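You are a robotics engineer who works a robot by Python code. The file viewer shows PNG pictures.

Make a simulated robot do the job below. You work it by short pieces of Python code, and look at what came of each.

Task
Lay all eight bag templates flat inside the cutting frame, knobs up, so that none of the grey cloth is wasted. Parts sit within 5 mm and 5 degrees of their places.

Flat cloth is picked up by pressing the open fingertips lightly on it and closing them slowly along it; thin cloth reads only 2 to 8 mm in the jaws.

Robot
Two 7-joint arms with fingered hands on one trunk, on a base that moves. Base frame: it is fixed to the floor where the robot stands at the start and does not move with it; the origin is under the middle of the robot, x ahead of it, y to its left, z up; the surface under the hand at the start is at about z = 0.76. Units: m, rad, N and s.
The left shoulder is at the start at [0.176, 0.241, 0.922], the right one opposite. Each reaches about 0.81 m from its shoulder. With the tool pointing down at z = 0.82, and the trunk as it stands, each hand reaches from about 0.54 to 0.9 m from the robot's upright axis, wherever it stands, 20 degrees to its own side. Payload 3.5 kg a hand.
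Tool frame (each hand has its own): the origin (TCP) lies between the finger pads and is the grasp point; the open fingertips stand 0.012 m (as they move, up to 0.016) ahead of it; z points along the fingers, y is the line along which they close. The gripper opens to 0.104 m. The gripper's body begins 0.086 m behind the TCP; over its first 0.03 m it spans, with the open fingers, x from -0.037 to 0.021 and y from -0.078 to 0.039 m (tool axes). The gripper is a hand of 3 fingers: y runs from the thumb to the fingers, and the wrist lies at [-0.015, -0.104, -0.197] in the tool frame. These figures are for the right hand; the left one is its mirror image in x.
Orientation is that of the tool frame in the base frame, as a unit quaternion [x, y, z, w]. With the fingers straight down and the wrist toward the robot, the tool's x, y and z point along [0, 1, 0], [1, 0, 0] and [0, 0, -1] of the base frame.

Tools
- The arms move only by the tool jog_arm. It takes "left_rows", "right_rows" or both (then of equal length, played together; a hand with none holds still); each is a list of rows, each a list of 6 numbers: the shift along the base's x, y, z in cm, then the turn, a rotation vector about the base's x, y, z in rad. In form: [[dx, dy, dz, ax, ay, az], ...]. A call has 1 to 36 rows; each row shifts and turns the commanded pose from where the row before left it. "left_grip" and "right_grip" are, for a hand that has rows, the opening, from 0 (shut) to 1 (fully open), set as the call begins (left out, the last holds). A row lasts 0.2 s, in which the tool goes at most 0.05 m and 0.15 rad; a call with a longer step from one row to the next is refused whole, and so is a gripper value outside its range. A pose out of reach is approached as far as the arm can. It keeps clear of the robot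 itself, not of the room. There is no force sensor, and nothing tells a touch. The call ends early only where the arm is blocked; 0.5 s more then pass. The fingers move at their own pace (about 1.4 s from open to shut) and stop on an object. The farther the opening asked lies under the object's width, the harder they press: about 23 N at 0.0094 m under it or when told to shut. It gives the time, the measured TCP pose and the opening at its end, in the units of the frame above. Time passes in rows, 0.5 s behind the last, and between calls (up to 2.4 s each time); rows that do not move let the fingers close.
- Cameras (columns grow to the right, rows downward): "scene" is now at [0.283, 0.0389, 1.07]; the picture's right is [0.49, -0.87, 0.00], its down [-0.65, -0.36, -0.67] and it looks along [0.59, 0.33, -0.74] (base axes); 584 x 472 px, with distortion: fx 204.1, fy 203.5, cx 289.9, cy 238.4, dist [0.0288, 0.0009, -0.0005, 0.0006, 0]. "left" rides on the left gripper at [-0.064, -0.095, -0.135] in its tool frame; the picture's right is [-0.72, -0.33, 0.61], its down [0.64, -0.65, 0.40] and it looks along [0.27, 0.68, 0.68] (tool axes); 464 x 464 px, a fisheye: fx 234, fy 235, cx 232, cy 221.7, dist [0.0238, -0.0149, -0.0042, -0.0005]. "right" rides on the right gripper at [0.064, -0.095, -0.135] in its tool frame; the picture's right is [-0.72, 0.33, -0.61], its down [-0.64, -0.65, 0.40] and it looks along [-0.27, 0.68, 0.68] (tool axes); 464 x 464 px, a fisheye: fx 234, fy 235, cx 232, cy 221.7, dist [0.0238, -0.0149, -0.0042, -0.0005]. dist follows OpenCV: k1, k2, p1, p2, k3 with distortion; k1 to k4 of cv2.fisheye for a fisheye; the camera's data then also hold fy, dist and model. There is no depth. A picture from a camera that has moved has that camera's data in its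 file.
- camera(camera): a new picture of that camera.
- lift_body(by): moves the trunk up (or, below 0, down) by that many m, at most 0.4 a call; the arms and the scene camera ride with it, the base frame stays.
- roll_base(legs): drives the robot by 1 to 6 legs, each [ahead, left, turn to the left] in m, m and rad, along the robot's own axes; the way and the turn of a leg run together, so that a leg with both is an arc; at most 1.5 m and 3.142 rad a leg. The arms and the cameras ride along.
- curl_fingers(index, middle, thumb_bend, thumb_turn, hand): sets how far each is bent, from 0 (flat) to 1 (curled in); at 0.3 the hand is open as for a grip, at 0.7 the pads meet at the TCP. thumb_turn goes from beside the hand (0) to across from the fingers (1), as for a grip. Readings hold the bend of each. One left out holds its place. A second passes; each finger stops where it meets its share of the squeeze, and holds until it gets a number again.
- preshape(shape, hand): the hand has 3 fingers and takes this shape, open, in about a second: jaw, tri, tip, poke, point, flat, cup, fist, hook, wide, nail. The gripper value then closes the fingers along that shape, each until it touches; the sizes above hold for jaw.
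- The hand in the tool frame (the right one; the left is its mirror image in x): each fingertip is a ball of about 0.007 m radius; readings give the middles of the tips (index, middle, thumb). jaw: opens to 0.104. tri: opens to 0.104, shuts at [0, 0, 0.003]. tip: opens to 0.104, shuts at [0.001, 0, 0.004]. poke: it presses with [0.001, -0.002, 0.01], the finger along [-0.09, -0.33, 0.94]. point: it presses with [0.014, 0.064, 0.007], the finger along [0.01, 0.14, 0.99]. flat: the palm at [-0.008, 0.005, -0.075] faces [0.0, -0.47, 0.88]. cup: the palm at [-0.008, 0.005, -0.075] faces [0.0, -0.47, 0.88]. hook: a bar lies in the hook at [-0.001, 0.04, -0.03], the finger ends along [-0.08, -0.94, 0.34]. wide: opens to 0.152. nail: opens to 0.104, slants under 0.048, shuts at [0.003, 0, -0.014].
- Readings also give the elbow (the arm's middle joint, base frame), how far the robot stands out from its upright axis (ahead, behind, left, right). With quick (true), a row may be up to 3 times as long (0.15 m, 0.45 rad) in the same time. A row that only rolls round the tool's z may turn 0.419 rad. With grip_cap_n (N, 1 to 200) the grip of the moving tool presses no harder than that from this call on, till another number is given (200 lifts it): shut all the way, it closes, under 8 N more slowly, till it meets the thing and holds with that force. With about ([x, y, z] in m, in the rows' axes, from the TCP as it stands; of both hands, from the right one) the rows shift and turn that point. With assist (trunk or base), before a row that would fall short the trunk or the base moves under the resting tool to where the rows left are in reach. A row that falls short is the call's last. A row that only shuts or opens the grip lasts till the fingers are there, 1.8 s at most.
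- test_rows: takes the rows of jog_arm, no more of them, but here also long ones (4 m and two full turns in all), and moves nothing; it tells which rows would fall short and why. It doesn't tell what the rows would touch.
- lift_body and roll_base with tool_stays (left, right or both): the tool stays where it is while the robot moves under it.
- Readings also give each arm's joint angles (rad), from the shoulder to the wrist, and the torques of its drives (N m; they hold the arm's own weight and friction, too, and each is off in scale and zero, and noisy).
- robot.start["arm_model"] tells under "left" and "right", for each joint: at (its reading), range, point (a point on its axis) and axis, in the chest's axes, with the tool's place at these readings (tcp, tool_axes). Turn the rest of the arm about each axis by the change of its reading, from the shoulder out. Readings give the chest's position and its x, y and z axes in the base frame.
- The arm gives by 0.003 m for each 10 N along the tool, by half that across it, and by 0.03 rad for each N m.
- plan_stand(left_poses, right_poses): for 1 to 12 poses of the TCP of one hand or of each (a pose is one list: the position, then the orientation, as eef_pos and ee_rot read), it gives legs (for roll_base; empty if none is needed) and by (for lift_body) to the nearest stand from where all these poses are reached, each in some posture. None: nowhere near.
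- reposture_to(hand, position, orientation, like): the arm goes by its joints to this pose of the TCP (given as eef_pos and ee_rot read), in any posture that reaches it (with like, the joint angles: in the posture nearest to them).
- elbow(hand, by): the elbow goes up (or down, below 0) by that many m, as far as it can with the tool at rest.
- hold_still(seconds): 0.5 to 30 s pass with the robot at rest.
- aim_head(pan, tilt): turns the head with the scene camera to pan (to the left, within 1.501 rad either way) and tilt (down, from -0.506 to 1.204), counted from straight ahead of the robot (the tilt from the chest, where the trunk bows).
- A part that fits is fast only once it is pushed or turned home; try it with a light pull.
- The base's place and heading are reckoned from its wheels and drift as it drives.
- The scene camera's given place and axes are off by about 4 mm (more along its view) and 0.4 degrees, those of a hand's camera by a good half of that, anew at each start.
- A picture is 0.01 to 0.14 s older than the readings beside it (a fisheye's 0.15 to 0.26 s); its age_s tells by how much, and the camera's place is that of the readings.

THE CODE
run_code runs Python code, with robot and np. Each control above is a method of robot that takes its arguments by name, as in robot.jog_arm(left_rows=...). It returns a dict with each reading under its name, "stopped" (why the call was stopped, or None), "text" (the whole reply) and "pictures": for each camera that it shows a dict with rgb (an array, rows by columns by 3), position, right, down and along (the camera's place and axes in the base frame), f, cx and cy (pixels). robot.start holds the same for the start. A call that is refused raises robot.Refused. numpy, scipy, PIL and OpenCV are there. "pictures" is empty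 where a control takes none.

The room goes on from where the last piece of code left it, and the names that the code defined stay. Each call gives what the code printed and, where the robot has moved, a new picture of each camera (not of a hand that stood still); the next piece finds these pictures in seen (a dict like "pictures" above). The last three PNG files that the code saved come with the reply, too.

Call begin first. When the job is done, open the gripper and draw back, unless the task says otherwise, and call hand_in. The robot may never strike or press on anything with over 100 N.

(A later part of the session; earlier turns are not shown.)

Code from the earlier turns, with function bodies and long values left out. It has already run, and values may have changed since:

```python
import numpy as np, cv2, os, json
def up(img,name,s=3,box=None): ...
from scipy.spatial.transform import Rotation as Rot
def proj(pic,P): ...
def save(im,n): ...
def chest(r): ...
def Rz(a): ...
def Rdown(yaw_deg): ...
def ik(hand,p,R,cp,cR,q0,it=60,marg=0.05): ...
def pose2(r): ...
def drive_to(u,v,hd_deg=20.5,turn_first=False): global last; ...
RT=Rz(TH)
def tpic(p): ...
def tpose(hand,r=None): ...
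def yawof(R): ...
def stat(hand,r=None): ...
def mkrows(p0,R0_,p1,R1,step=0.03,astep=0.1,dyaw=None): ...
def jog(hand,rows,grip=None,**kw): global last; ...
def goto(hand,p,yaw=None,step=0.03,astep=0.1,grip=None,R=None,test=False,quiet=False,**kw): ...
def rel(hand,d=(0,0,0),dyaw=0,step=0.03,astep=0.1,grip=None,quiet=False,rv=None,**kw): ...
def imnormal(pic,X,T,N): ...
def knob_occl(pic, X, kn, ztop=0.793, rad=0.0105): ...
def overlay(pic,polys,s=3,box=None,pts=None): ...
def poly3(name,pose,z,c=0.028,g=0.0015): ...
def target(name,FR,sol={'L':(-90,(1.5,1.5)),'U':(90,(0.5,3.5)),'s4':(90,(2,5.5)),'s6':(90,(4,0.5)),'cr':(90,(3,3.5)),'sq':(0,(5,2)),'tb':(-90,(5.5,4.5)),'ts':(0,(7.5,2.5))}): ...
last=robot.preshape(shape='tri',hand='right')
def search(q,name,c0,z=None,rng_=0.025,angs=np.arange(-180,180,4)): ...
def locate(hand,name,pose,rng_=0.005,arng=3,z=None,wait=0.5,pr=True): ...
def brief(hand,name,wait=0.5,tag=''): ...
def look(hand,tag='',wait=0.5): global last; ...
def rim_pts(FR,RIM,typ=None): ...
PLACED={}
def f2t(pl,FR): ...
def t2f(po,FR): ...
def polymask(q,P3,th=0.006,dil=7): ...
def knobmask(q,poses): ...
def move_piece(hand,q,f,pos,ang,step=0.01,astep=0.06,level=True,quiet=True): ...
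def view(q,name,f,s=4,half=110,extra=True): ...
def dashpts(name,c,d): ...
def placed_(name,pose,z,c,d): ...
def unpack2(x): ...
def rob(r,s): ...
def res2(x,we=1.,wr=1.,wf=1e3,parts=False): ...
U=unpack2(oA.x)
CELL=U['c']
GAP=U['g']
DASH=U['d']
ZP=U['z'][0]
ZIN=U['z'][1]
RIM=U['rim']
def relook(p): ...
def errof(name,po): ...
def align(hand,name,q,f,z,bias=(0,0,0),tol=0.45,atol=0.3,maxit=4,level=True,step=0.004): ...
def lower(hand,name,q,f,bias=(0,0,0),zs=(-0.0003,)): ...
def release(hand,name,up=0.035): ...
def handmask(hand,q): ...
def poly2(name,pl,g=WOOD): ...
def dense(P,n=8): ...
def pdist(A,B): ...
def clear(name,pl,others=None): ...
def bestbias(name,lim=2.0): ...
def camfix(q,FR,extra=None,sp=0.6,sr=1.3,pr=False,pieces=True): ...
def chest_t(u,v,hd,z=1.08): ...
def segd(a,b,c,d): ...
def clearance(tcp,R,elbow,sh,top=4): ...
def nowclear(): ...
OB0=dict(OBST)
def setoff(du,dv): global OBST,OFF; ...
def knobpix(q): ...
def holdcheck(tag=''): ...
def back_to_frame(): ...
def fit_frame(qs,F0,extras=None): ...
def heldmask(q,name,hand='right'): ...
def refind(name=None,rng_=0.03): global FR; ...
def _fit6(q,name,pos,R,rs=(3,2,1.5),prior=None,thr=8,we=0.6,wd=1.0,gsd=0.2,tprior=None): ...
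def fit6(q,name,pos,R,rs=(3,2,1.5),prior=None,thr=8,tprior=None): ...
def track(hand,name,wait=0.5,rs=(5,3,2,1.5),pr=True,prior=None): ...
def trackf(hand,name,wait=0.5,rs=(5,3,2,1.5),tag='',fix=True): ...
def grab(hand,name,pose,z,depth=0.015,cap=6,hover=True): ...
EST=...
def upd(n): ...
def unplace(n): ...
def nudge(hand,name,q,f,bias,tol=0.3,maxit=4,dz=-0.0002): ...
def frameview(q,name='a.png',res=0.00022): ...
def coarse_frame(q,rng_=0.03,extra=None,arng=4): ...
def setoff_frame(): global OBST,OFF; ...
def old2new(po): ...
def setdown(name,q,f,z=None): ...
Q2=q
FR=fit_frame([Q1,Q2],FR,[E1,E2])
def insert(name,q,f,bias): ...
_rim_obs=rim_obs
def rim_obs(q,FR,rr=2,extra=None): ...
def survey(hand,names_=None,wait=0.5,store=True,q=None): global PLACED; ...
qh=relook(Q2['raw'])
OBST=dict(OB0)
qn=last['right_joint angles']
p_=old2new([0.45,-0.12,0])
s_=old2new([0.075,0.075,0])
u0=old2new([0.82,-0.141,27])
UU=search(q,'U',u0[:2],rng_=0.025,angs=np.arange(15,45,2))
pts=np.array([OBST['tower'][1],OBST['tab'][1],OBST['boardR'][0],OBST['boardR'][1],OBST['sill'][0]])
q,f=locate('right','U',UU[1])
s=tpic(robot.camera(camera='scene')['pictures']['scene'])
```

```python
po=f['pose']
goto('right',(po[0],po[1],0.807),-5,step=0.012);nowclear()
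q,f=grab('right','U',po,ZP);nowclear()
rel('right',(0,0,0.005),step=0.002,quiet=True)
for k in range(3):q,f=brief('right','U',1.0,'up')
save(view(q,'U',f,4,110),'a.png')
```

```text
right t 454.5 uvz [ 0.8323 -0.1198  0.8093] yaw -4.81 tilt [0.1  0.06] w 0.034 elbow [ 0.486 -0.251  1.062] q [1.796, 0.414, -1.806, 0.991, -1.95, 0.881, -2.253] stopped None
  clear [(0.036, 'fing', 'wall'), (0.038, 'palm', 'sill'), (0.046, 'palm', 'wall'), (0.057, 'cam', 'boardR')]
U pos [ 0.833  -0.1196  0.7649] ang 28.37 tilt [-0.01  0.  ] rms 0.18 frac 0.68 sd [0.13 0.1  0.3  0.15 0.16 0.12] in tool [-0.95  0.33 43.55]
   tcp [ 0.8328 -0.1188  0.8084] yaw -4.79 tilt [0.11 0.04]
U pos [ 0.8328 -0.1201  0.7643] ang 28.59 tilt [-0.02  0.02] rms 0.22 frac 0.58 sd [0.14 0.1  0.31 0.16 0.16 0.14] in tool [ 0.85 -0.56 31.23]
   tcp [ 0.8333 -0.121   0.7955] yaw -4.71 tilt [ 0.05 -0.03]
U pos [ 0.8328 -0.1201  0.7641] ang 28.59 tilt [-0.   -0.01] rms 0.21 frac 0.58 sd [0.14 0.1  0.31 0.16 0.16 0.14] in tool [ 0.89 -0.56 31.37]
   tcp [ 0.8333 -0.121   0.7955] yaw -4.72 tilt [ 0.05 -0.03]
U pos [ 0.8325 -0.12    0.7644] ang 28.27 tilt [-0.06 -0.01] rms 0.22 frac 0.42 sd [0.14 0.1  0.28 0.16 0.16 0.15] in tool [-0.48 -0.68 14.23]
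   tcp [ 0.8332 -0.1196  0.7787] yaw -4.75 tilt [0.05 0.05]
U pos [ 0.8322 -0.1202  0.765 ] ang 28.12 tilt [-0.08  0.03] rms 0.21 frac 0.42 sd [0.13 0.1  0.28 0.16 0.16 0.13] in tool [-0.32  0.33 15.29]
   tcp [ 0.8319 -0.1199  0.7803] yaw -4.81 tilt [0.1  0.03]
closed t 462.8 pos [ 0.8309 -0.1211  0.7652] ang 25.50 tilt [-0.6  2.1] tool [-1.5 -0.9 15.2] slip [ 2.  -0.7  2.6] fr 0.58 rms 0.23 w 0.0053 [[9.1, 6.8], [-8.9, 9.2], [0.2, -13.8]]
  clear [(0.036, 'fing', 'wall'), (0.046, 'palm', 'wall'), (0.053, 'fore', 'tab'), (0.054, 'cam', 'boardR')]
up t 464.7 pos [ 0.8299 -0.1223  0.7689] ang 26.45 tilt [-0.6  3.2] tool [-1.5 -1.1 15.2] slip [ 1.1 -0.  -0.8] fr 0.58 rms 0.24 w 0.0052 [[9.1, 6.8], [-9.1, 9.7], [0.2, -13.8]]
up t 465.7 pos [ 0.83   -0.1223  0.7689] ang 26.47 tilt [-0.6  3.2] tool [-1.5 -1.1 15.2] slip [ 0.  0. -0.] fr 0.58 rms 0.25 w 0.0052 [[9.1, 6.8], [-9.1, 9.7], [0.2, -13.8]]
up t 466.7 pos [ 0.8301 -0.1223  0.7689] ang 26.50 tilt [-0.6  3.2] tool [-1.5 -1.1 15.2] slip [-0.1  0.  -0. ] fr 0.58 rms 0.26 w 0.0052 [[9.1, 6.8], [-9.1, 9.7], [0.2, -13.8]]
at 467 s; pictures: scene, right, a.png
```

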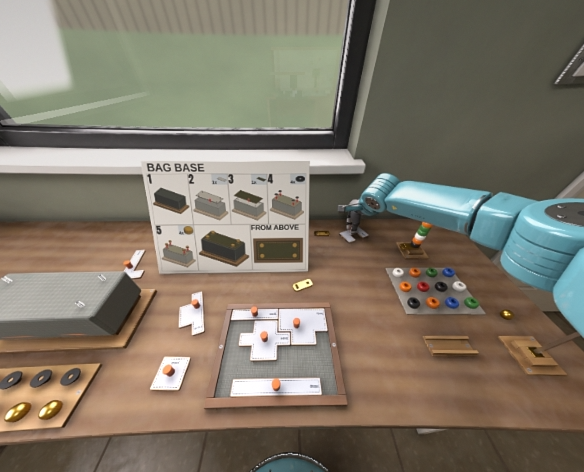

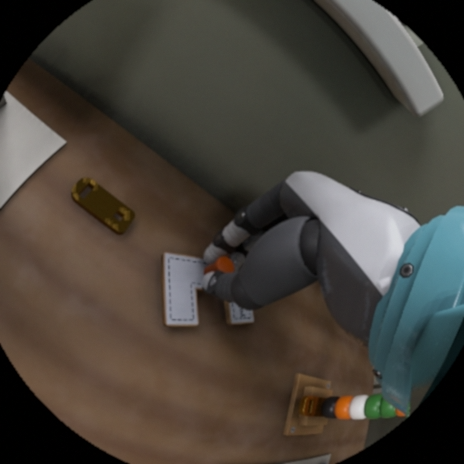

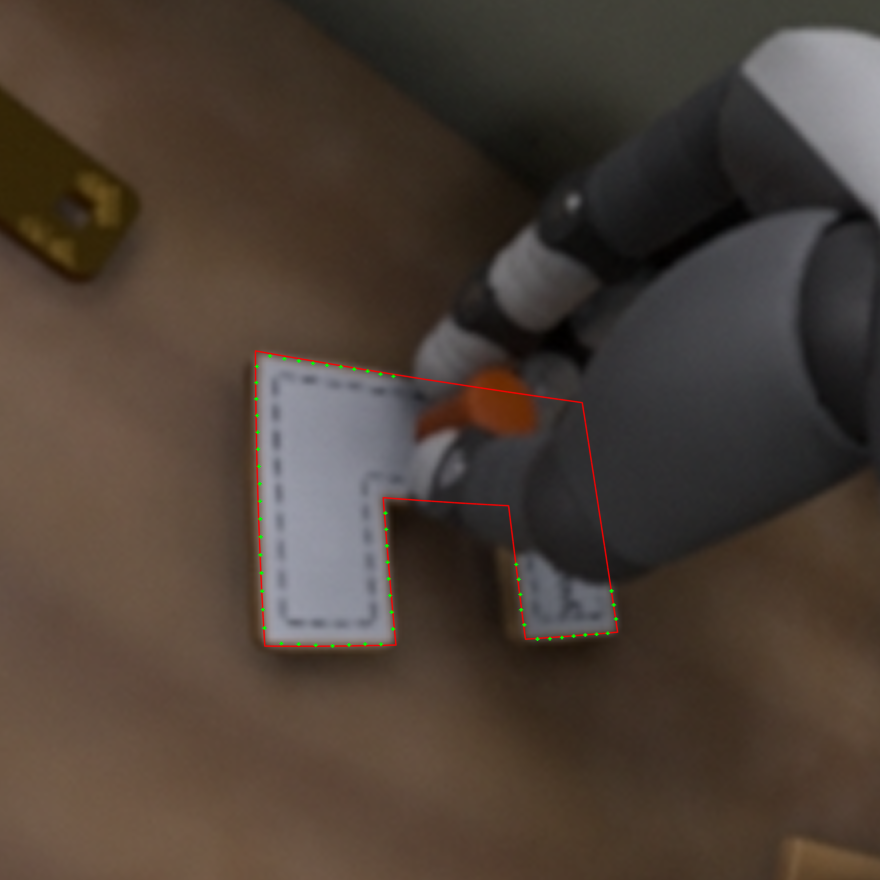

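```python
rel('right',(-0.06,0.002,0.004),step=0.012,quiet=True);q,f=brief('right','U',1.0,'back');nowclear()
rel('right',(-0.07,0.004,0.002),step=0.012,quiet=True);q,f=brief('right','U',1.0,'back');nowclear()
assert f['frac']>0.3 and np.abs(f['pt'][:2]).max()<0.0028
rel('right',(-0.06,0.015,0.015),step=0.012);q,f=brief('right','U',0.5,'back');nowclear()
r=drive_to(-0.065,0.11,np.degrees(pose2(last)[2]));stat('right');q,f=brief('right','U',0.5,'drove')
```

```text
back t 469.3 pos [ 0.7679 -0.1215  0.7743] ang 26.38 tilt [-0.3  3.2] tool [-1.4 -1.2 15.1] slip [0.1 0.  0. ] fr 0.58 rms 0.28 w 0.0052 [[9.1, 6.8], [-9.1, 9.7], [0.2, -13.8]]
  clear [(0.064, 'wrist', 'tab'), (0.076, 'cam', 'boardR'), (0.081, 'fore', 'tab'), (0.082, 'palm', 'tab')]
back t 472.0 pos [ 0.6997 -0.1154  0.7764] ang 26.28 tilt [-0.3  3.3] tool [-1.5 -1.1 15.1] slip [ 0.  -0.   0.1] fr 0.58 rms 0.28 w 0.0052 [[9.1, 6.8], [-9.1, 9.7], [0.2, -13.8]]
  clear [(0.077, 'upper', 'stick'), (0.085, 'palm', 'tab'), (0.087, 'fore', 'stick'), (0.095, 'wrist', 'tab')]
right t 473.6 uvz [ 0.6405 -0.0993  0.8084] yaw -4.81 tilt [ 0.06 -0.1 ] w 0.0052 elbow [ 0.43  -0.35   1.086] q [1.902, 0.794, -1.923, 2.049, -2.337, 1.21, -1.566] stopped None
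back t 474.1 pos [ 0.6391 -0.1008  0.7919] ang 26.25 tilt [-0.4  3.3] tool [-1.5 -1.1 15.1] slip [-0.   0.   0.1] fr 0.58 rms 0.28 w 0.0052 [[9.1, 6.8], [-9.1, 9.7], [0.2, -13.8]]
  clear [(0.083, 'upper', 'stick'), (0.093, 'fore', 'stick'), (0.116, 'fing', 'boardR'), (0.118, 'palm', 'tab')]
drive [[-0.15060972931871144, 0.031839870883079706, 0]] None [-0.0985, 0.0829, 0.365] [-0.063  0.112]
right t 475.7 uvz [ 0.4962 -0.0696  0.8079] yaw -4.90 tilt [ 0.06 -0.1 ] w 0.0052 elbow [ 0.281 -0.32   1.087] q [1.902, 0.792, -1.922, 2.046, -2.334, 1.21, -1.567] stopped None
drove t 476.2 pos [ 0.4942 -0.0706  0.7912] ang 26.08 tilt [-0.5  3.3] tool [-1.5 -1.1 15.2] slip [-0. -0. -0.] fr 0.58 rms 0.24 w 0.0052 [[9.1, 6.8], [-9.1, 9.7], [0.2, -13.8]]
at 476 s; pictures: scene, right, left
```

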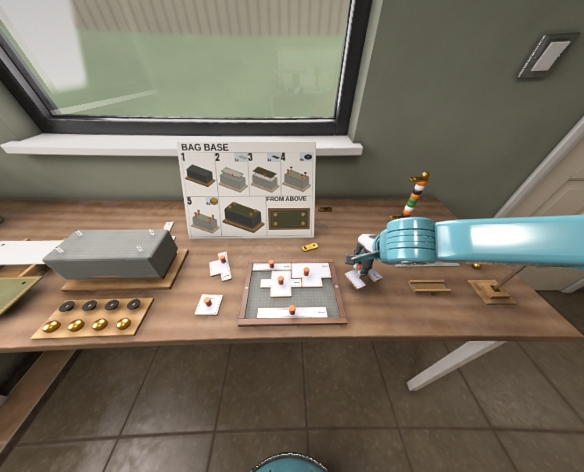

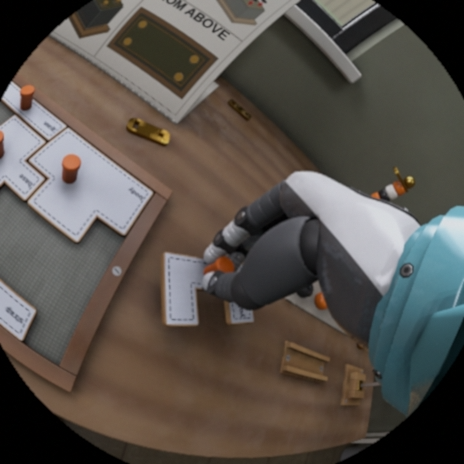

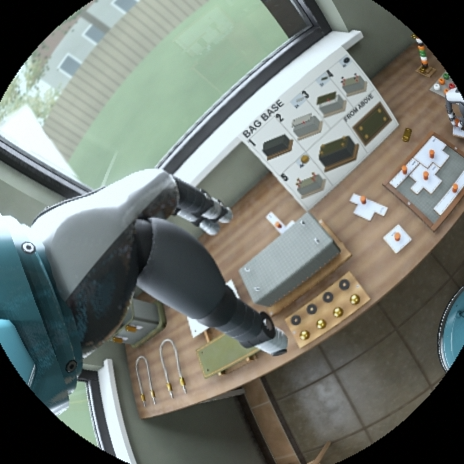

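```python
move_piece('right',q,f,[*f['pos'][:2],0.81],f['ang'],step=0.008);q,f=brief('right','U')
mid=f2t([0.02,-0.08,45],FR)
move_piece('right',q,f,[*mid[:2],0.81],mid[2],step=0.015);q,f=brief('right','U')
q=refind('U',0.02);Q1=q;E1=heldmask(q,'U')
q,f=trackf('right','U',wait=0)
tg=target('U',FR)
t=robot.test_rows(right_rows=mkrows(*tpose('right'),np.array([tg[0],tg[1],0.785]),Rdown(yawof(q['Rt'])+tg[2]-f['ang'])));print(t['text'])
move_piece('right',q,f,[*tg[:2],0.806],tg[2],step=0.015,quiet=False);q,f=brief('right','U');Q2=q;E2=heldmask(q,'U')
FR=fit_frame([Q1,Q2],FR,[E1,E2]);setoff_frame();nowclear()
bb,cl=bestbias('U');print(bb,cl)
q,f=trackf('right','U',wait=0)
save(view(q,'U',f,3,200),'a.png')
```

```text
t 478.3 pos [ 0.4947 -0.0701  0.8103] ang 26.14 tilt [0.1 0.1] tool [-1.5 -1.1 15.2] slip [-0.1  0.   0. ] fr 0.58 rms 0.23 w 0.0052 [[9.1, 6.8], [-9.1, 9.7], [0.2, -13.8]]
 t 480.6 pos [0.477  0.0327 0.8095] ang 46.38 tilt [0.2 0. ] tool [-1.4 -1.2 15.2] slip [0.3 0.  0. ] fr 0.51 rms 0.28 w 0.0052 [[9.1, 6.8], [-9.1, 9.7], [0.2, -13.8]]
coarse 59.76024 [0.4592 0.1126 1.9327]
frame [0.4585 0.113  1.6512] cam dz 0.09 rms 0.18 240
 t 481.1 err [   1.99 -179.28  -45.3 ] z 40.8 tilt [0.2 0. ] tool [-1.4 -1.2 15.1] slip [-0.  0.  0.] fr 0.51 d41 rms 0.28 0.10 sd [0.18 0.1  0.21] yaw 15.4 ('fix', [0.0, -0.0, 0.1, -0.0, 0.0, 0.1], 37, 1)
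every row is in reach
right fingertips at the last pose, as now bent (base frame): [[0.36, 0.37, 0.781], [0.378, 0.37, 0.782], [0.366, 0.349, 0.783]]
right t 484.5 uvz [0.4717 0.2136 0.8222] yaw 60.78 tilt [ 3.57 -1.02] w 0.0052 elbow [ 0.353 -0.149  1.098] q [1.922, 0.182, -1.906, 1.583, -1.819, 0.599, -2.599] stopped None
 t 485.0 pos [0.4716 0.2118 0.808 ] ang 91.31 tilt [ 0.  -0.1] tool [-1.6 -1.2 15.2] slip [-0.1 -0.   0.4] fr 0.56 rms 0.44 w 0.0052 [[9.1, 6.8], [-9.1, 9.7], [0.2, -13.8]]
frame [0.4586 0.1128 1.6313] cam dz -0.13 rms 0.37 425
  clear [(0.192, 'fing', 'bagF'), (0.195, 'fing', 'bagM'), (0.208, 'fing', 'bagB'), (0.208, 'palm', 'bagF')]
[-0.25  0.    0.  ] {'wv': 1.2, 'cr': 1.29, 's4': 2.51}
 t 485.0 err [ 1.2   0.45 -0.35] z 38.5 tilt [ 0.  -0.1] tool [-1.6 -1.2 15.2] slip [ 0. -0.  0.] fr 0.56 d42 rms 0.44 0.13 sd [0.19 0.09 0.22] yaw 60.8 ('fix', [-0.5, 0.2, -0.8, 0.3, 0.6, 0.2], 17, 0)
at 485 s; pictures: scene, right, a.png
```

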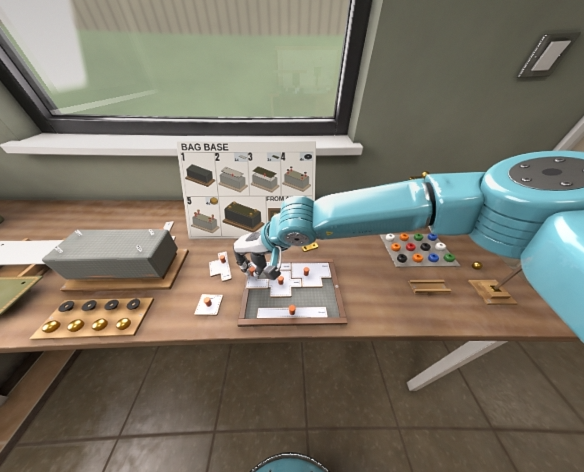

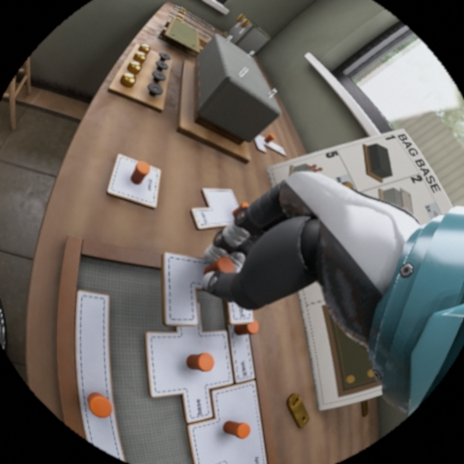

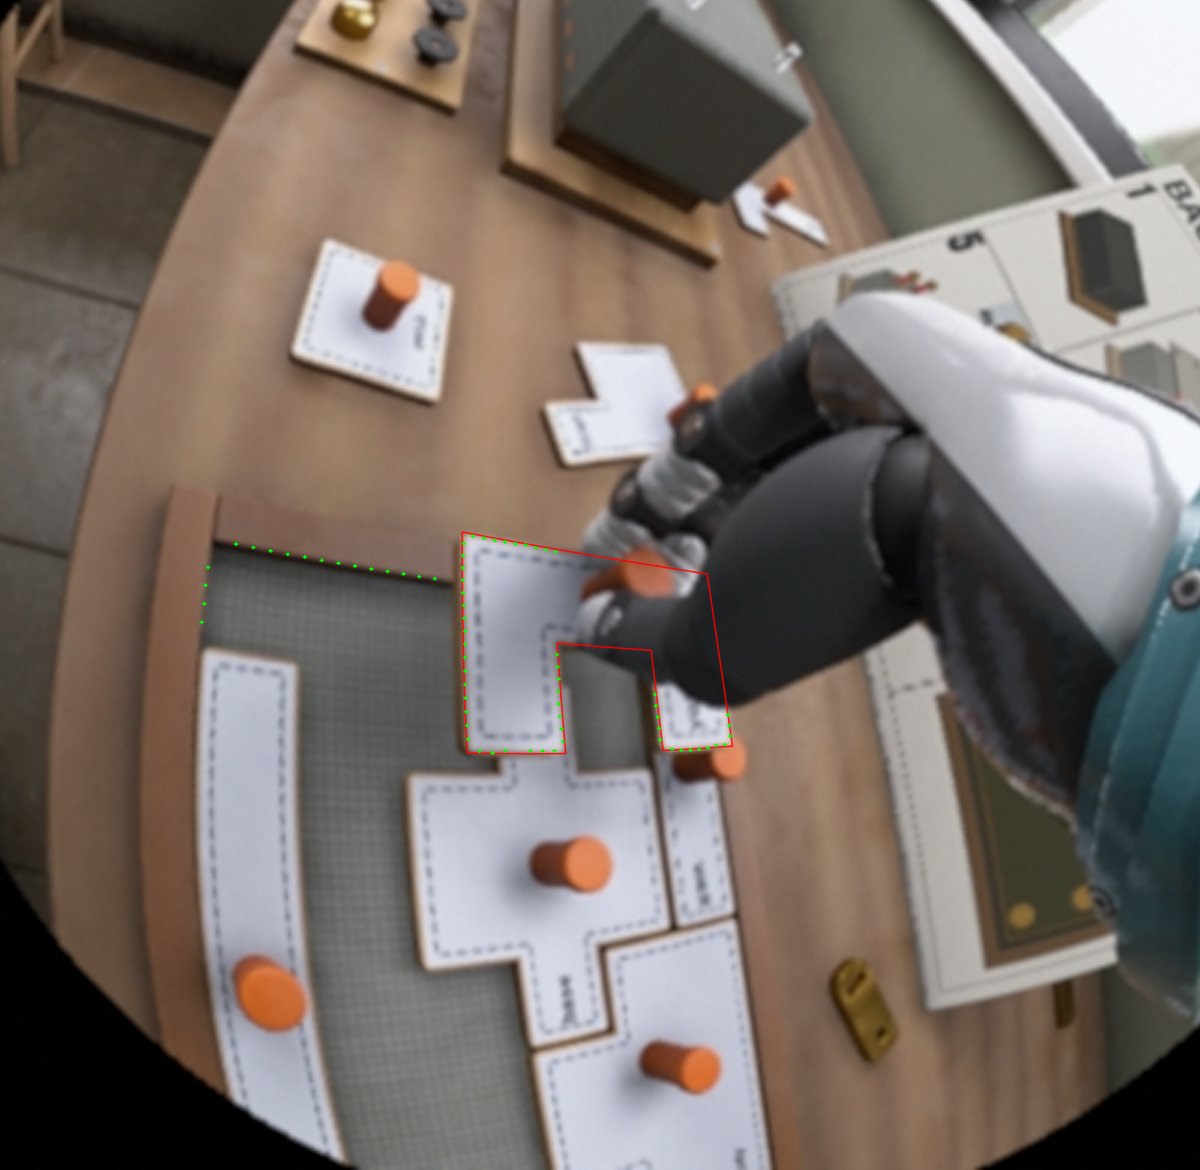

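```python
bb=(0.15,0.1,-0.05)
q,f=align('right','U',q,f,ZIN+0.0075,bias=bb,tol=0.55)
q,f,ok=insert('U',q,f,bb)
save(view(q,'U',f,4,130),'a.png')
```

```text
al t 487.5 err [ 1.73 -0.76  0.07] z 7.9 tilt [ 0.  -0.1] tool [-1.6 -1.2 15.2] slip [0. 0. 0.] fr 0.49 d41 rms 0.37 0.13 sd [0.2  0.09 0.22] yaw 61.2 ('fix', [-0.4, 0.6, 0.2, 0.5, 0.2, 0.5], 14, 0)
al t 488.5 err [0.44 0.59 0.02] z 8.0 tilt [-0.  -0.1] tool [-1.5 -1.3 15.1] slip [0. 0. 0.] fr 0.47 d41 rms 0.40 0.13 sd [0.2  0.09 0.22] yaw 61.2 ('fix', [0.0, -0.5, -0.2, -0.4, -0.0, 0.3], 14, 0)
down t 489.8 err [-0.81 -0.44 -0.37] z 5.0 tilt [0.1 0.1] tool [-1.5 -1.2 15.2] slip [-0. -0. -0.] fr 0.47 d41 rms 0.30 0.13 sd [0.19 0.09 0.22] yaw 60.8 ('fix', [0.1, 0.1, -0.8, 0.1, 0.1, 0.5], 14, 0)
nudge t 490.8 err [ 0.49 -0.37 -0.01] z 5.9 tilt [ 0. -0.] tool [-1.5 -1.3 15.1] slip [0. 0. 0.] fr 0.49 d41 rms 0.36 0.12 sd [0.2  0.09 0.21] yaw 61.2 ('fix', [0.7, 1.0, -0.1, 0.6, -0.6, 1.4], 14, 0)
down t 492.3 err [ 1.27  0.47 -0.1 ] z 1.1 tilt [-0.1  0.1] tool [-1.5 -1.3 15.1] slip [0.1 0.  0.1] fr 0.54 d41 rms 0.33 0.12 sd [0.2  0.09 0.22] yaw 61.2 ('fix', [-0.3, 0.7, -0.4, 0.5, 0.5, 0.9], 13, 0)
entered
at 492 s; pictures: scene, right, a.png
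```

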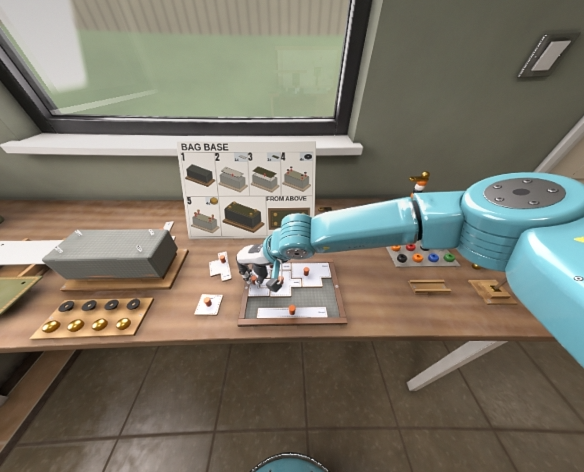

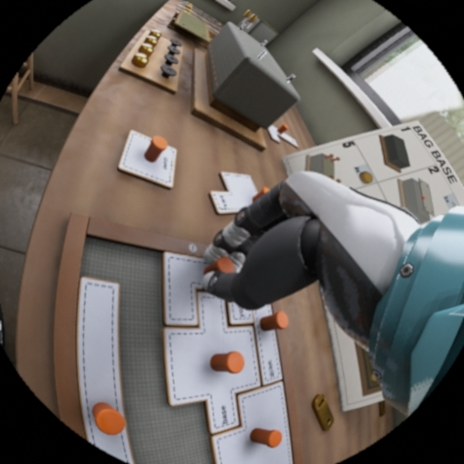

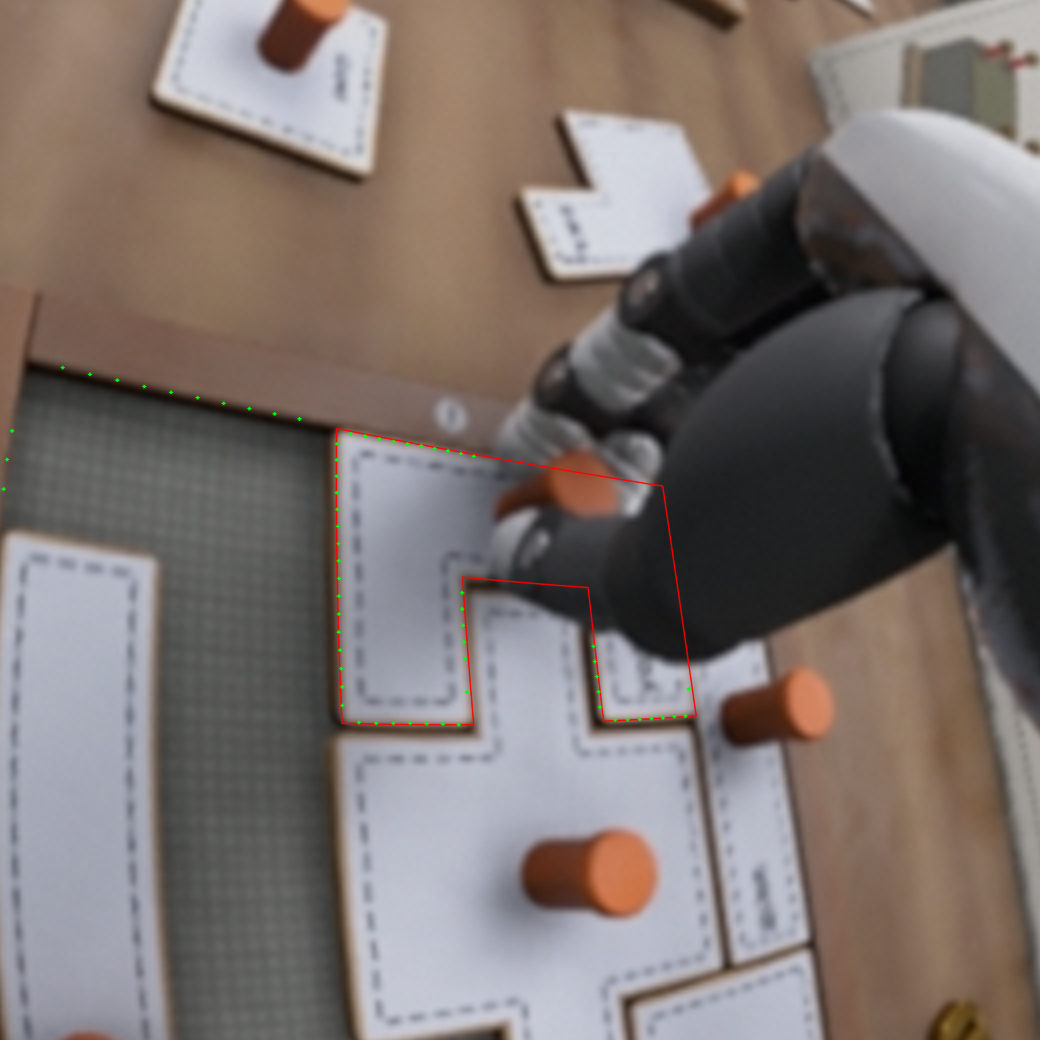

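```python
rel('right',(-0.0004,0,-0.0012),quiet=True);q,f=trackf('right','U',tag='down')
if abs(f['pos'][2]-ZIN)<0.001 and np.abs(f['tilt']).max()<1.5:
    q,out=release('right','U',up=0.04)
    p_=f2t([0.04,0.03,0],FR)
    goto('right',(p_[0],p_[1],0.83),-10,quiet=True);q,out=survey('right');nowclear()
    frameview(q)
    for n in PLACED:print(n,clear(n,PLACED[n]))
```

```text
down t 493.5 err [ 0.11  0.39 -0.16] z 0.2 tilt [-0.5  0.7] tool [-1.7 -1.4 15.3] slip [0.7 0.2 0.2] fr 0.60 d42 rms 0.15 0.10 sd [0.2  0.09 0.21] yaw 61.3 ('fix', [0.3, 0.3, -0.6, 0.2, 0.1, 0.5], 13, 0)
open t 496.0 err [ 0.97  0.25 -0.46] z 0.2 tilt [ 0.2 -0.1] tool [-2.4 -1.2 15.3] slip [-1.  -0.4  0.3] fr 0.51 d33 rms 0.17 0.11 sd [0.23 0.16 0.29] yaw 61.3 ('fix', [0.3, 0.3, -0.5, 0.2, 0.0, 0.6], 13, 0)
   cr err [ 0.45  0.17 -0.54] z 0.0 frac 0.99 dashes 88 rms 0.22 0.11 sd [0.28 0.15 0.1 ] mean [ 0.2   0.42 -0.12]
   tb err [ 0.05  0.09 -0.23] z 0.0 frac 0.65 dashes 37 rms 0.15 0.07 sd [0.34 0.23 0.14] mean [ 0.24  0.33 -0.14]
   s6 err [-0.62  0.45 -0.15] z 0.2 frac 0.63 dashes 64 rms 0.19 0.16 sd [0.16 0.19 0.09] mean [-0.63  0.43 -0.27]
   U err [ 0.98  0.18 -0.62] z 0.0 frac 0.76 dashes 45 rms 0.20 0.11 sd [0.28 0.2  0.14] mean [ 0.98  0.18 -0.62]
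   cr err [ 0.47  0.38 -0.5 ] z -0.1 frac 0.85 dashes 74 rms 0.18 0.08 sd [0.2  0.22 0.1 ] mean [ 0.22  0.42 -0.16]
   tb err [ 0.25  0.16 -0.03] z -0.0 frac 0.51 dashes 17 rms 0.18 0.05 sd [0.25 0.37 0.24] mean [ 0.24  0.32 -0.14]
   s6 err [-0.98  0.38 -0.26] z 0.1 frac 0.93 dashes 91 rms 0.15 0.15 sd [0.16 0.28 0.09] mean [-0.69  0.43 -0.27]
   s4 err [ 0.66 -0.37  0.12] z -0.1 frac 0.87 dashes 52 rms 0.29 0.11 sd [0.29 0.2  0.13] mean [ 0.49 -0.47 -0.  ]
   U err [ 1.06 -0.05 -0.61] z -0.1 frac 0.98 dashes 66 rms 0.19 0.07 sd [0.2  0.16 0.11] mean [ 1.03  0.03 -0.61]
  clear [(0.159, 'fing', 'boardR'), (0.197, 'palm', 'boardR'), (0.209, 'thumb', 'boardR'), (0.228, 'cam', 'bagF')]
cr {'tb': 1.82, 's4': 1.99, 'U': 1.09}
tb {'wu': 1.16, 'wv': 1.43, 'cr': 1.82, 's4': 1.05}
s6 {'wu': 0.42}
s4 {'wu': 1.01, 'wv': 1.67, 'cr': 1.99, 'tb': 1.05, 'U': 1.12}
U {'wv': 0.73, 'cr': 1.09, 's4': 1.12}
at 501 s; pictures: scene, right, a.png
```

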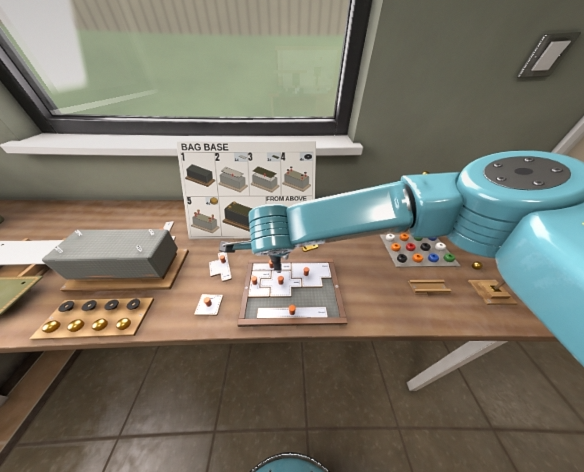

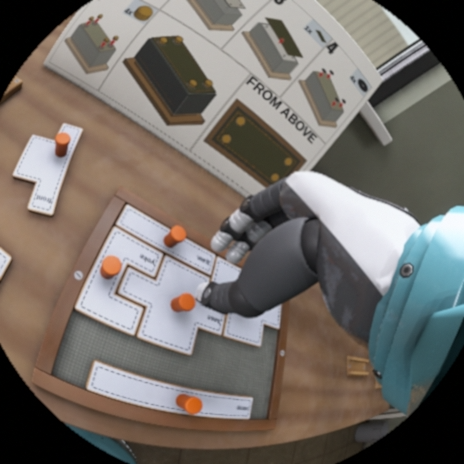

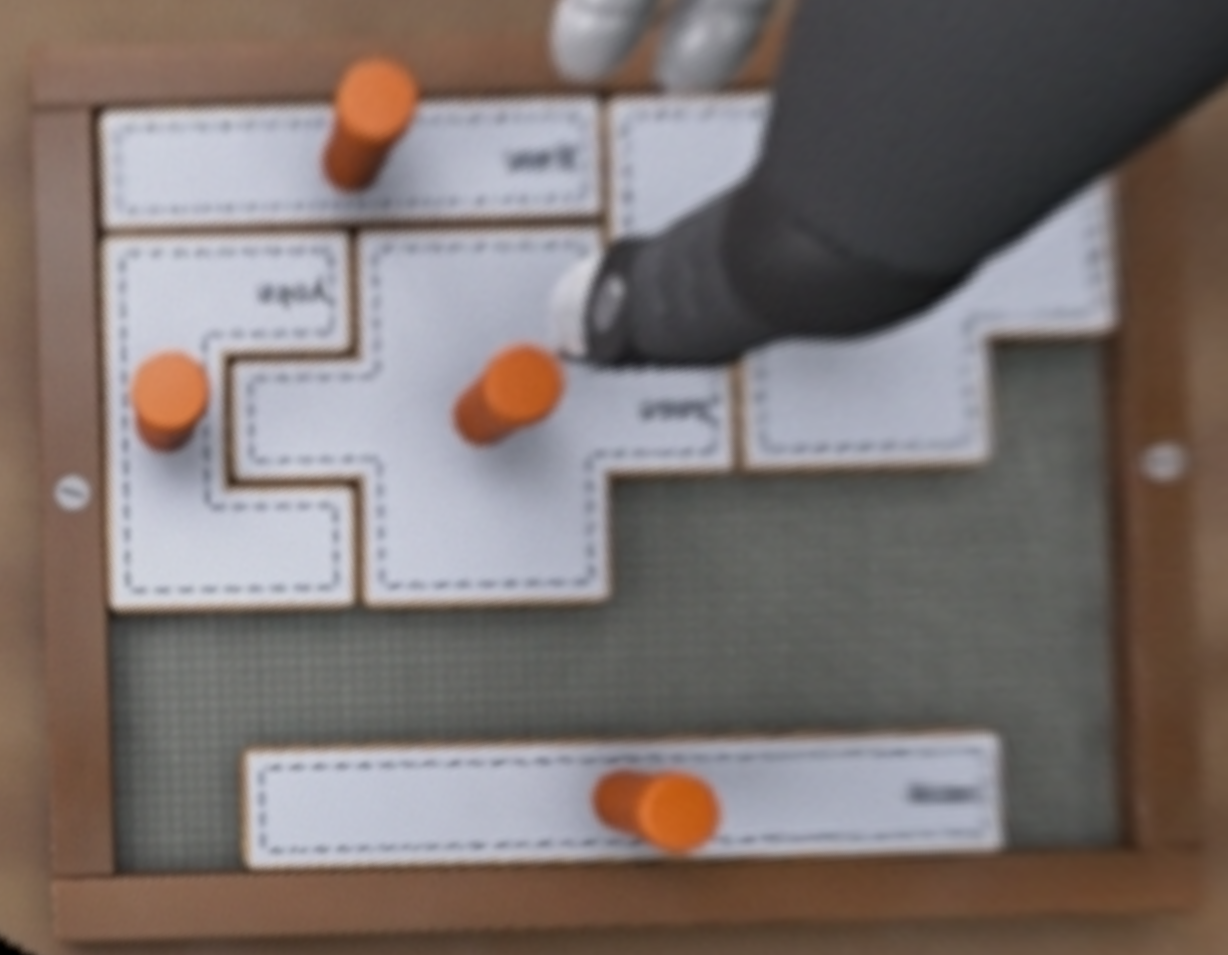

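```python
EST['cr']=EST['cr'][-2:];upd('cr')
ts0=old2new(U['pp'][2]);print(ts0)
t=goto('right',(ts0[0],ts0[1],0.78),3,step=0.03,test=True)
cp,cR=chest(last);cp=RT.T@cp;cR=RT.T@cR
qq,ok,Ps=ik('right',np.array([ts0[0],ts0[1],0.78]),Rdown(3),cp,cR,last['right_joint angles'],200);print(ok,qq.round(2),clearance(np.array([ts0[0],ts0[1],0.78]),Rdown(3),Ps[3],Ps[1]))
```

```text
[ 0.54892592  0.31636729 20.71895515]
right hand would fall short: row 6, 7 (row 6: joint 2 at its end (1 is at the shoulder); short by 0.006 m and 0.0 rad; no clear posture reaches the last pose from here; it does with the base 0.1 m ahead and 0.0 to the left; it does with the tool turned by [0.471, 0.209, 0.0] rad about the base axes; with assist the robot looks for a place from which the rows are in reach)
right fingertips at the last pose, as now bent (base frame): [[0.421, 0.505, 0.775], [0.429, 0.489, 0.775], [0.385, 0.479, 0.777]]
False [ 1.69 -0.35 -1.86  0.8  -2.13  1.17 -1.72] [(0.063, 'cam', 'bagF'), (0.084, 'cam', 'bagM'), (0.105, 'wrist', 'bagF'), (0.106, 'wrist', 'bagM')]
at 501 s; pictures: scene
```

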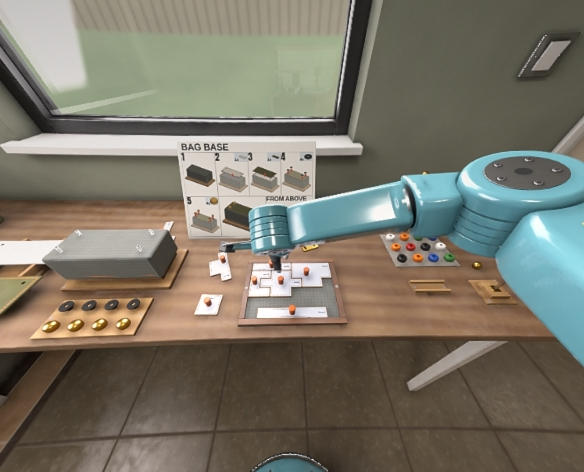

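```python
p_=f2t([0.02,-0.13,0],FR);goto('right',(p_[0],p_[1],0.85),2,grip=0.34,quiet=True)
r=drive_to(-0.065,0.245,np.degrees(pose2(last)[2]));stat('right')
q=refind(None,0.02);setoff_frame();Q1=q
ts0=old2new(U['pp'][2])
t=goto('right',(ts0[0],ts0[1],0.78),3,step=0.03,test=True)
goto('right',(ts0[0],ts0[1],0.82),3,step=0.02);nowclear()
q,f=locate('right','ts',ts0,rng_=0.01)
save(view(q,'ts',f,3,200),'a.png')
```

```text
drive [[-0.006345014121165421, 0.1315522203875563, 0]] None [-0.1503, 0.2073, 0.369] [-0.068  0.247]
right t 504.7 uvz [0.4766 0.1239 0.8494] yaw 2.25 tilt [-0.04  0.25] w 0.0336 elbow [ 0.292 -0.153  1.119] q [2.051, 0.67, -1.932, 2.077, -2.187, 1.211, -1.588] stopped None
coarse 62.250267 [0.4581 0.1138 2.1313]
frame [0.458 0.114 1.75 ] cam dz 0.09 rms 0.16 287
every row is in reach
right fingertips at the last pose, as now bent (base frame): [[0.42, 0.506, 0.777], [0.427, 0.489, 0.777], [0.379, 0.478, 0.778]]
right t 507.9 uvz [0.546  0.3175 0.8212] yaw 2.76 tilt [-0.07  0.09] w 0.0336 elbow [0.346 0.045 1.086] q [1.88, -0.01, -1.845, 1.311, -2.107, 1.187, -1.669] stopped None
  clear [(0.087, 'cam', 'bagF'), (0.105, 'cam', 'bagM'), (0.116, 'fing', 'bagB'), (0.117, 'wrist', 'bagF')]
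ts pos [0.5482 0.3185 0.7642] ang 20.76 tilt [0.26 0.04] rms 0.15 frac 0.86 sd [0.09 0.07 0.2  0.14 0.13 0.08] in tool [ 1.53  2.77 56.65]
   tcp [0.5456 0.3169 0.8208] yaw 2.68 tilt [-0.06  0.02]
at 508 s; pictures: scene, right, left, a.png
```

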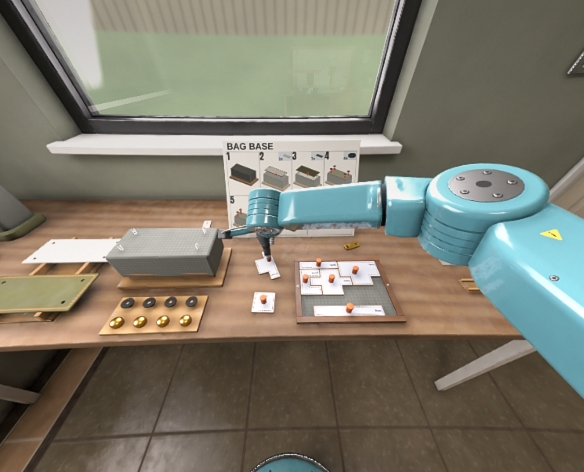

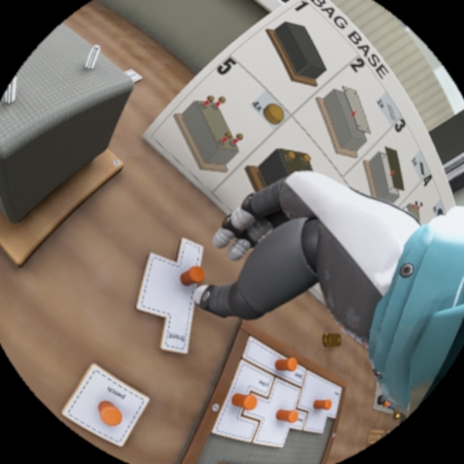

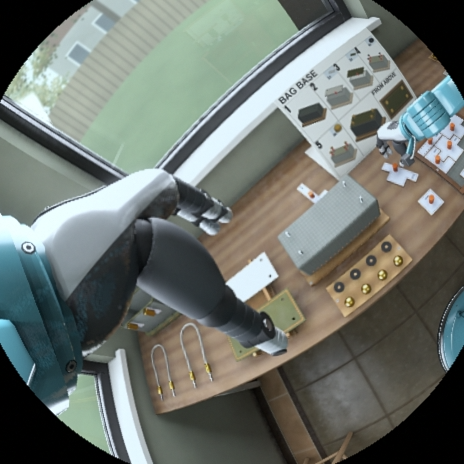

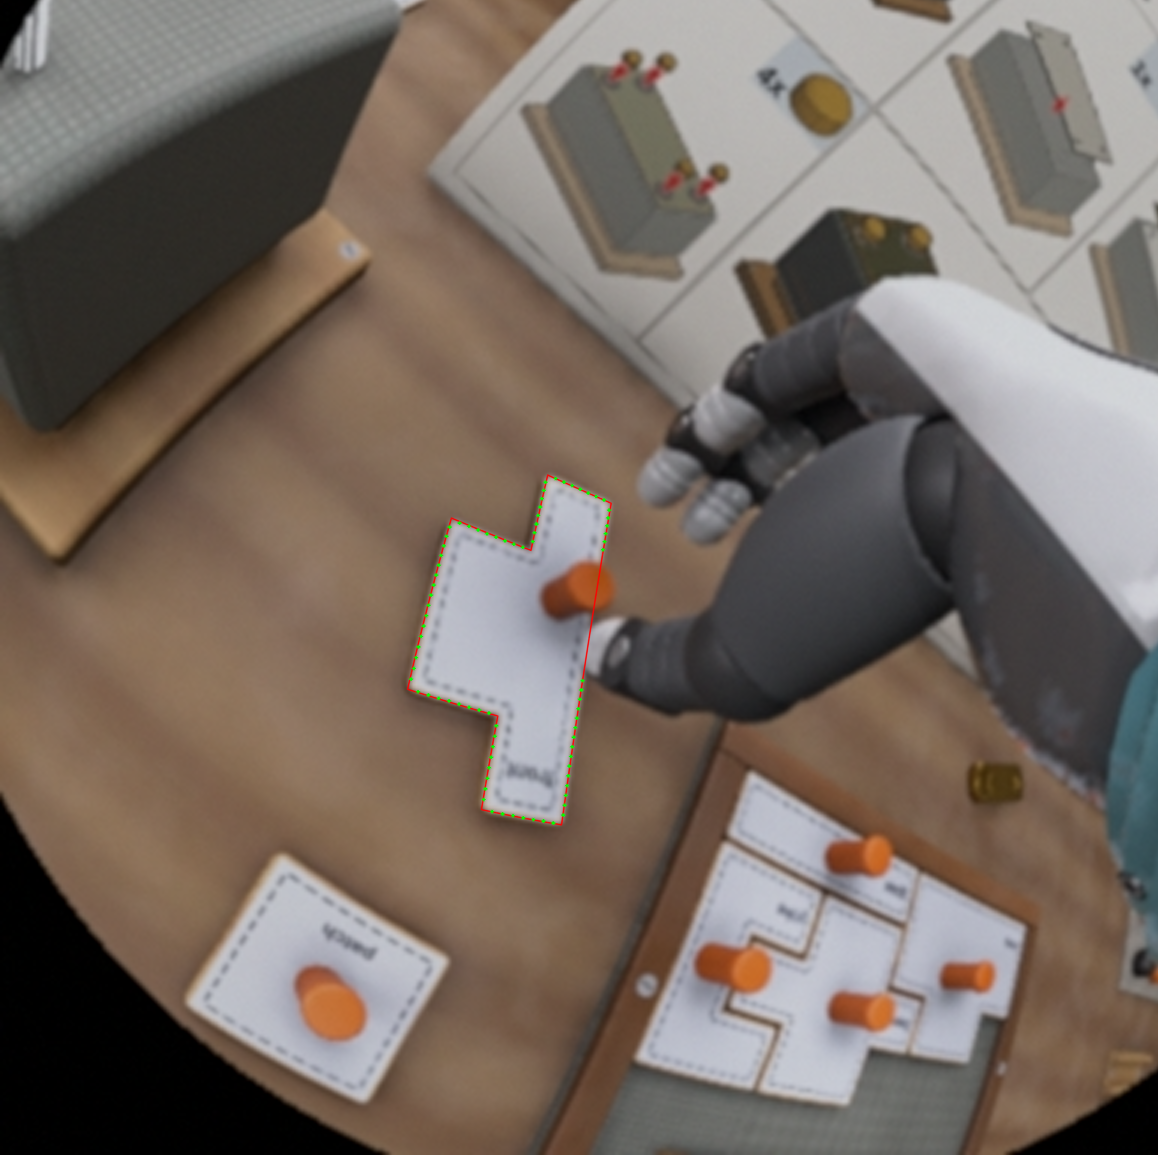

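```python
q,f=grab('right','ts',f['pose'],ZP);nowclear()
rel('right',(0,0,0.006),step=0.002,quiet=True)
for k in range(3):q,f=brief('right','ts',1.0,'up')
rel('right',(0.0,-0.015,0),dyaw=-6,step=0.008,quiet=True);q,f=brief('right','ts',1.0,'move')
```

```text
ts pos [0.5483 0.3185 0.7642] ang 20.75 tilt [0.27 0.03] rms 0.16 frac 0.86 sd [0.09 0.07 0.2  0.14 0.13 0.08] in tool [ 1.63  2.73 56.79]
   tcp [0.5456 0.3168 0.821 ] yaw 2.68 tilt [-0.07  0.01]
ts pos [0.5482 0.3189 0.7647] ang 20.88 tilt [0.32 0.  ] rms 0.18 frac 0.77 sd [0.08 0.07 0.17 0.14 0.13 0.08] in tool [ 0.22 -1.43 30.41]
   tcp [0.5496 0.3187 0.7951] yaw 2.70 tilt [0.   0.05]
ts pos [0.5483 0.3188 0.7647] ang 20.86 tilt [0.29 0.02] rms 0.18 frac 0.77 sd [0.08 0.07 0.17 0.13 0.13 0.08] in tool [ 0.1  -1.34 30.39]
   tcp [0.5497 0.3188 0.7951] yaw 2.71 tilt [0.01 0.05]
ts pos [0.5487 0.3193 0.7654] ang 20.89 tilt [ 0.31 -0.05] rms 0.24 frac 0.73 sd [0.08 0.08 0.17 0.13 0.14 0.09] in tool [ 0.58 -0.45 14.72]
   tcp [0.5492 0.3188 0.7801] yaw 2.69 tilt [-0.09  0.06]
closed t 516.5 pos [0.5508 0.3213 0.7659] ang 25.19 tilt [0.1 0.5] tool [ 2.5  1.8 14.3] slip [ 0.6 -0.2 -4.3] fr 0.76 rms 0.30 w 0.0049 [[8.4, 12.6], [-8.2, 7.8], [-0.5, -9.9]]
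  clear [(0.061, 'cam', 'bagF'), (0.082, 'cam', 'bagM'), (0.102, 'wrist', 'bagF'), (0.103, 'wrist', 'bagM')]
up t 518.5 pos [0.5484 0.3216 0.7713] ang 23.30 tilt [0.2 1.7] tool [ 2.8  1.6 14.2] slip [1.2 0.1 1.9] fr 0.77 rms 0.26 w 0.0059 [[9.6, 12.8], [-7.8, 8.1], [1.1, -10.5]]
up t 519.5 pos [0.5484 0.3216 0.7713] ang 23.30 tilt [0.2 1.7] tool [ 2.8  1.6 14.2] slip [ 0. -0. -0.] fr 0.77 rms 0.25 w 0.0059 [[9.6, 12.8], [-7.8, 8.1], [1.1, -10.5]]
up t 520.5 pos [0.5484 0.3216 0.7713] ang 23.28 tilt [0.2 1.7] tool [ 2.8  1.6 14.2] slip [ 0. -0.  0.] fr 0.77 rms 0.25 w 0.0059 [[9.6, 12.8], [-7.8, 8.1], [1.1, -10.5]]
move t 522.3 pos [0.5511 0.3046 0.7731] ang 17.82 tilt [0.3 1.6] tool [ 2.8  1.6 14.2] slip [-0.   0.1  0. ] fr 0.77 rms 0.25 w 0.0059 [[9.6, 12.8], [-7.8, 8.1], [1.1, -10.5]]
at 522 s; pictures: scene, right
```

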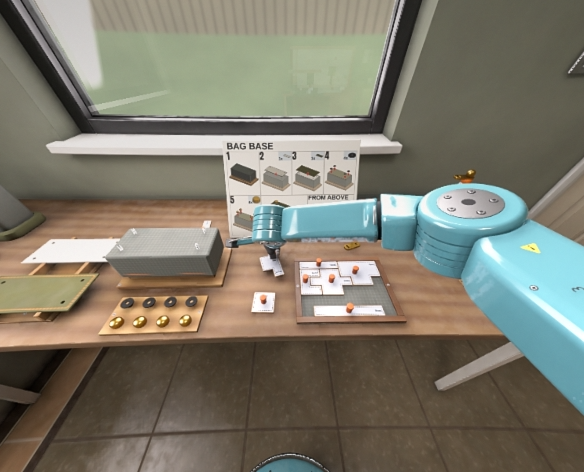

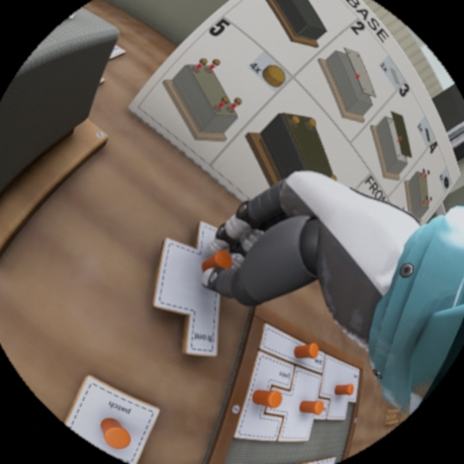

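```python
def regrip(name,q,f,z,tries=3):
    for k in range(tries):
        # down, open, centre, close, up
        dz=z+0.0002-f['pos'][2]
        if dz<-0.0005: rel('right',(0,0,dz),step=0.002,quiet=True)
        jog('right',[[0]*6]*3,grip=0.27)
        po=np.r_[f['pos'][:2],f['ang']]
        q,f=grab('right',name,po,z,hover=False)
        rel('right',(0,0,0.006),step=0.002,quiet=True)
        for j in range(2):q,f=brief('right',name,1.0,'up')
        if abs(f['pt'][0]-0.0004)<0.0014:break
    return q,f
q,f=regrip('ts',q,f,ZP)
```

```text
ts pos [0.5491 0.3077 0.765 ] ang 19.00 tilt [ 0.21 -0.02] rms 0.24 frac 0.73 sd [0.08 0.07 0.15 0.13 0.13 0.09] in tool [ 2.86  1.34 13.17]
   tcp [0.5477 0.305  0.7782] yaw -2.88 tilt [-0.04  0.02]
ts pos [0.5496 0.306  0.7647] ang 19.03 tilt [ 0.24 -0.06] rms 0.26 frac 0.72 sd [0.08 0.08 0.16 0.13 0.13 0.09] in tool [ 0.64 -0.55 14.16]
   tcp [0.5501 0.3053 0.7789] yaw -2.80 tilt [-0.12 -0.01]
closed t 529.9 pos [0.5508 0.3047 0.7653] ang 18.21 tilt [ 0.6 -0.4] tool [-0.6  0.6 13.8] slip [-0.4  0.3  0.8] fr 0.75 rms 0.31 w 0.0036 [[9.4, 7.9], [-9.3, 9.6], [-1.4, -11.2]]
up t 531.8 pos [0.5504 0.3037 0.7716] ang 18.30 tilt [ 0.  -1.3] tool [-0.8  0.7 13.8] slip [-0.8 -0.5 -0.1] fr 0.75 rms 0.30 w 0.0036 [[9.4, 7.9], [-9.3, 9.6], [-1.4, -11.2]]
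up t 532.8 pos [0.5505 0.3038 0.7717] ang 17.63 tilt [-0.2  0.1] tool [-0.7  0.9 13.6] slip [ 1.4 -0.3  0.7] fr 0.74 rms 0.28 w 0.0043 [[10.3, 9.5], [-9.3, 9.6], [-0.3, -11.4]]
at 533 s; pictures: scene, right
```

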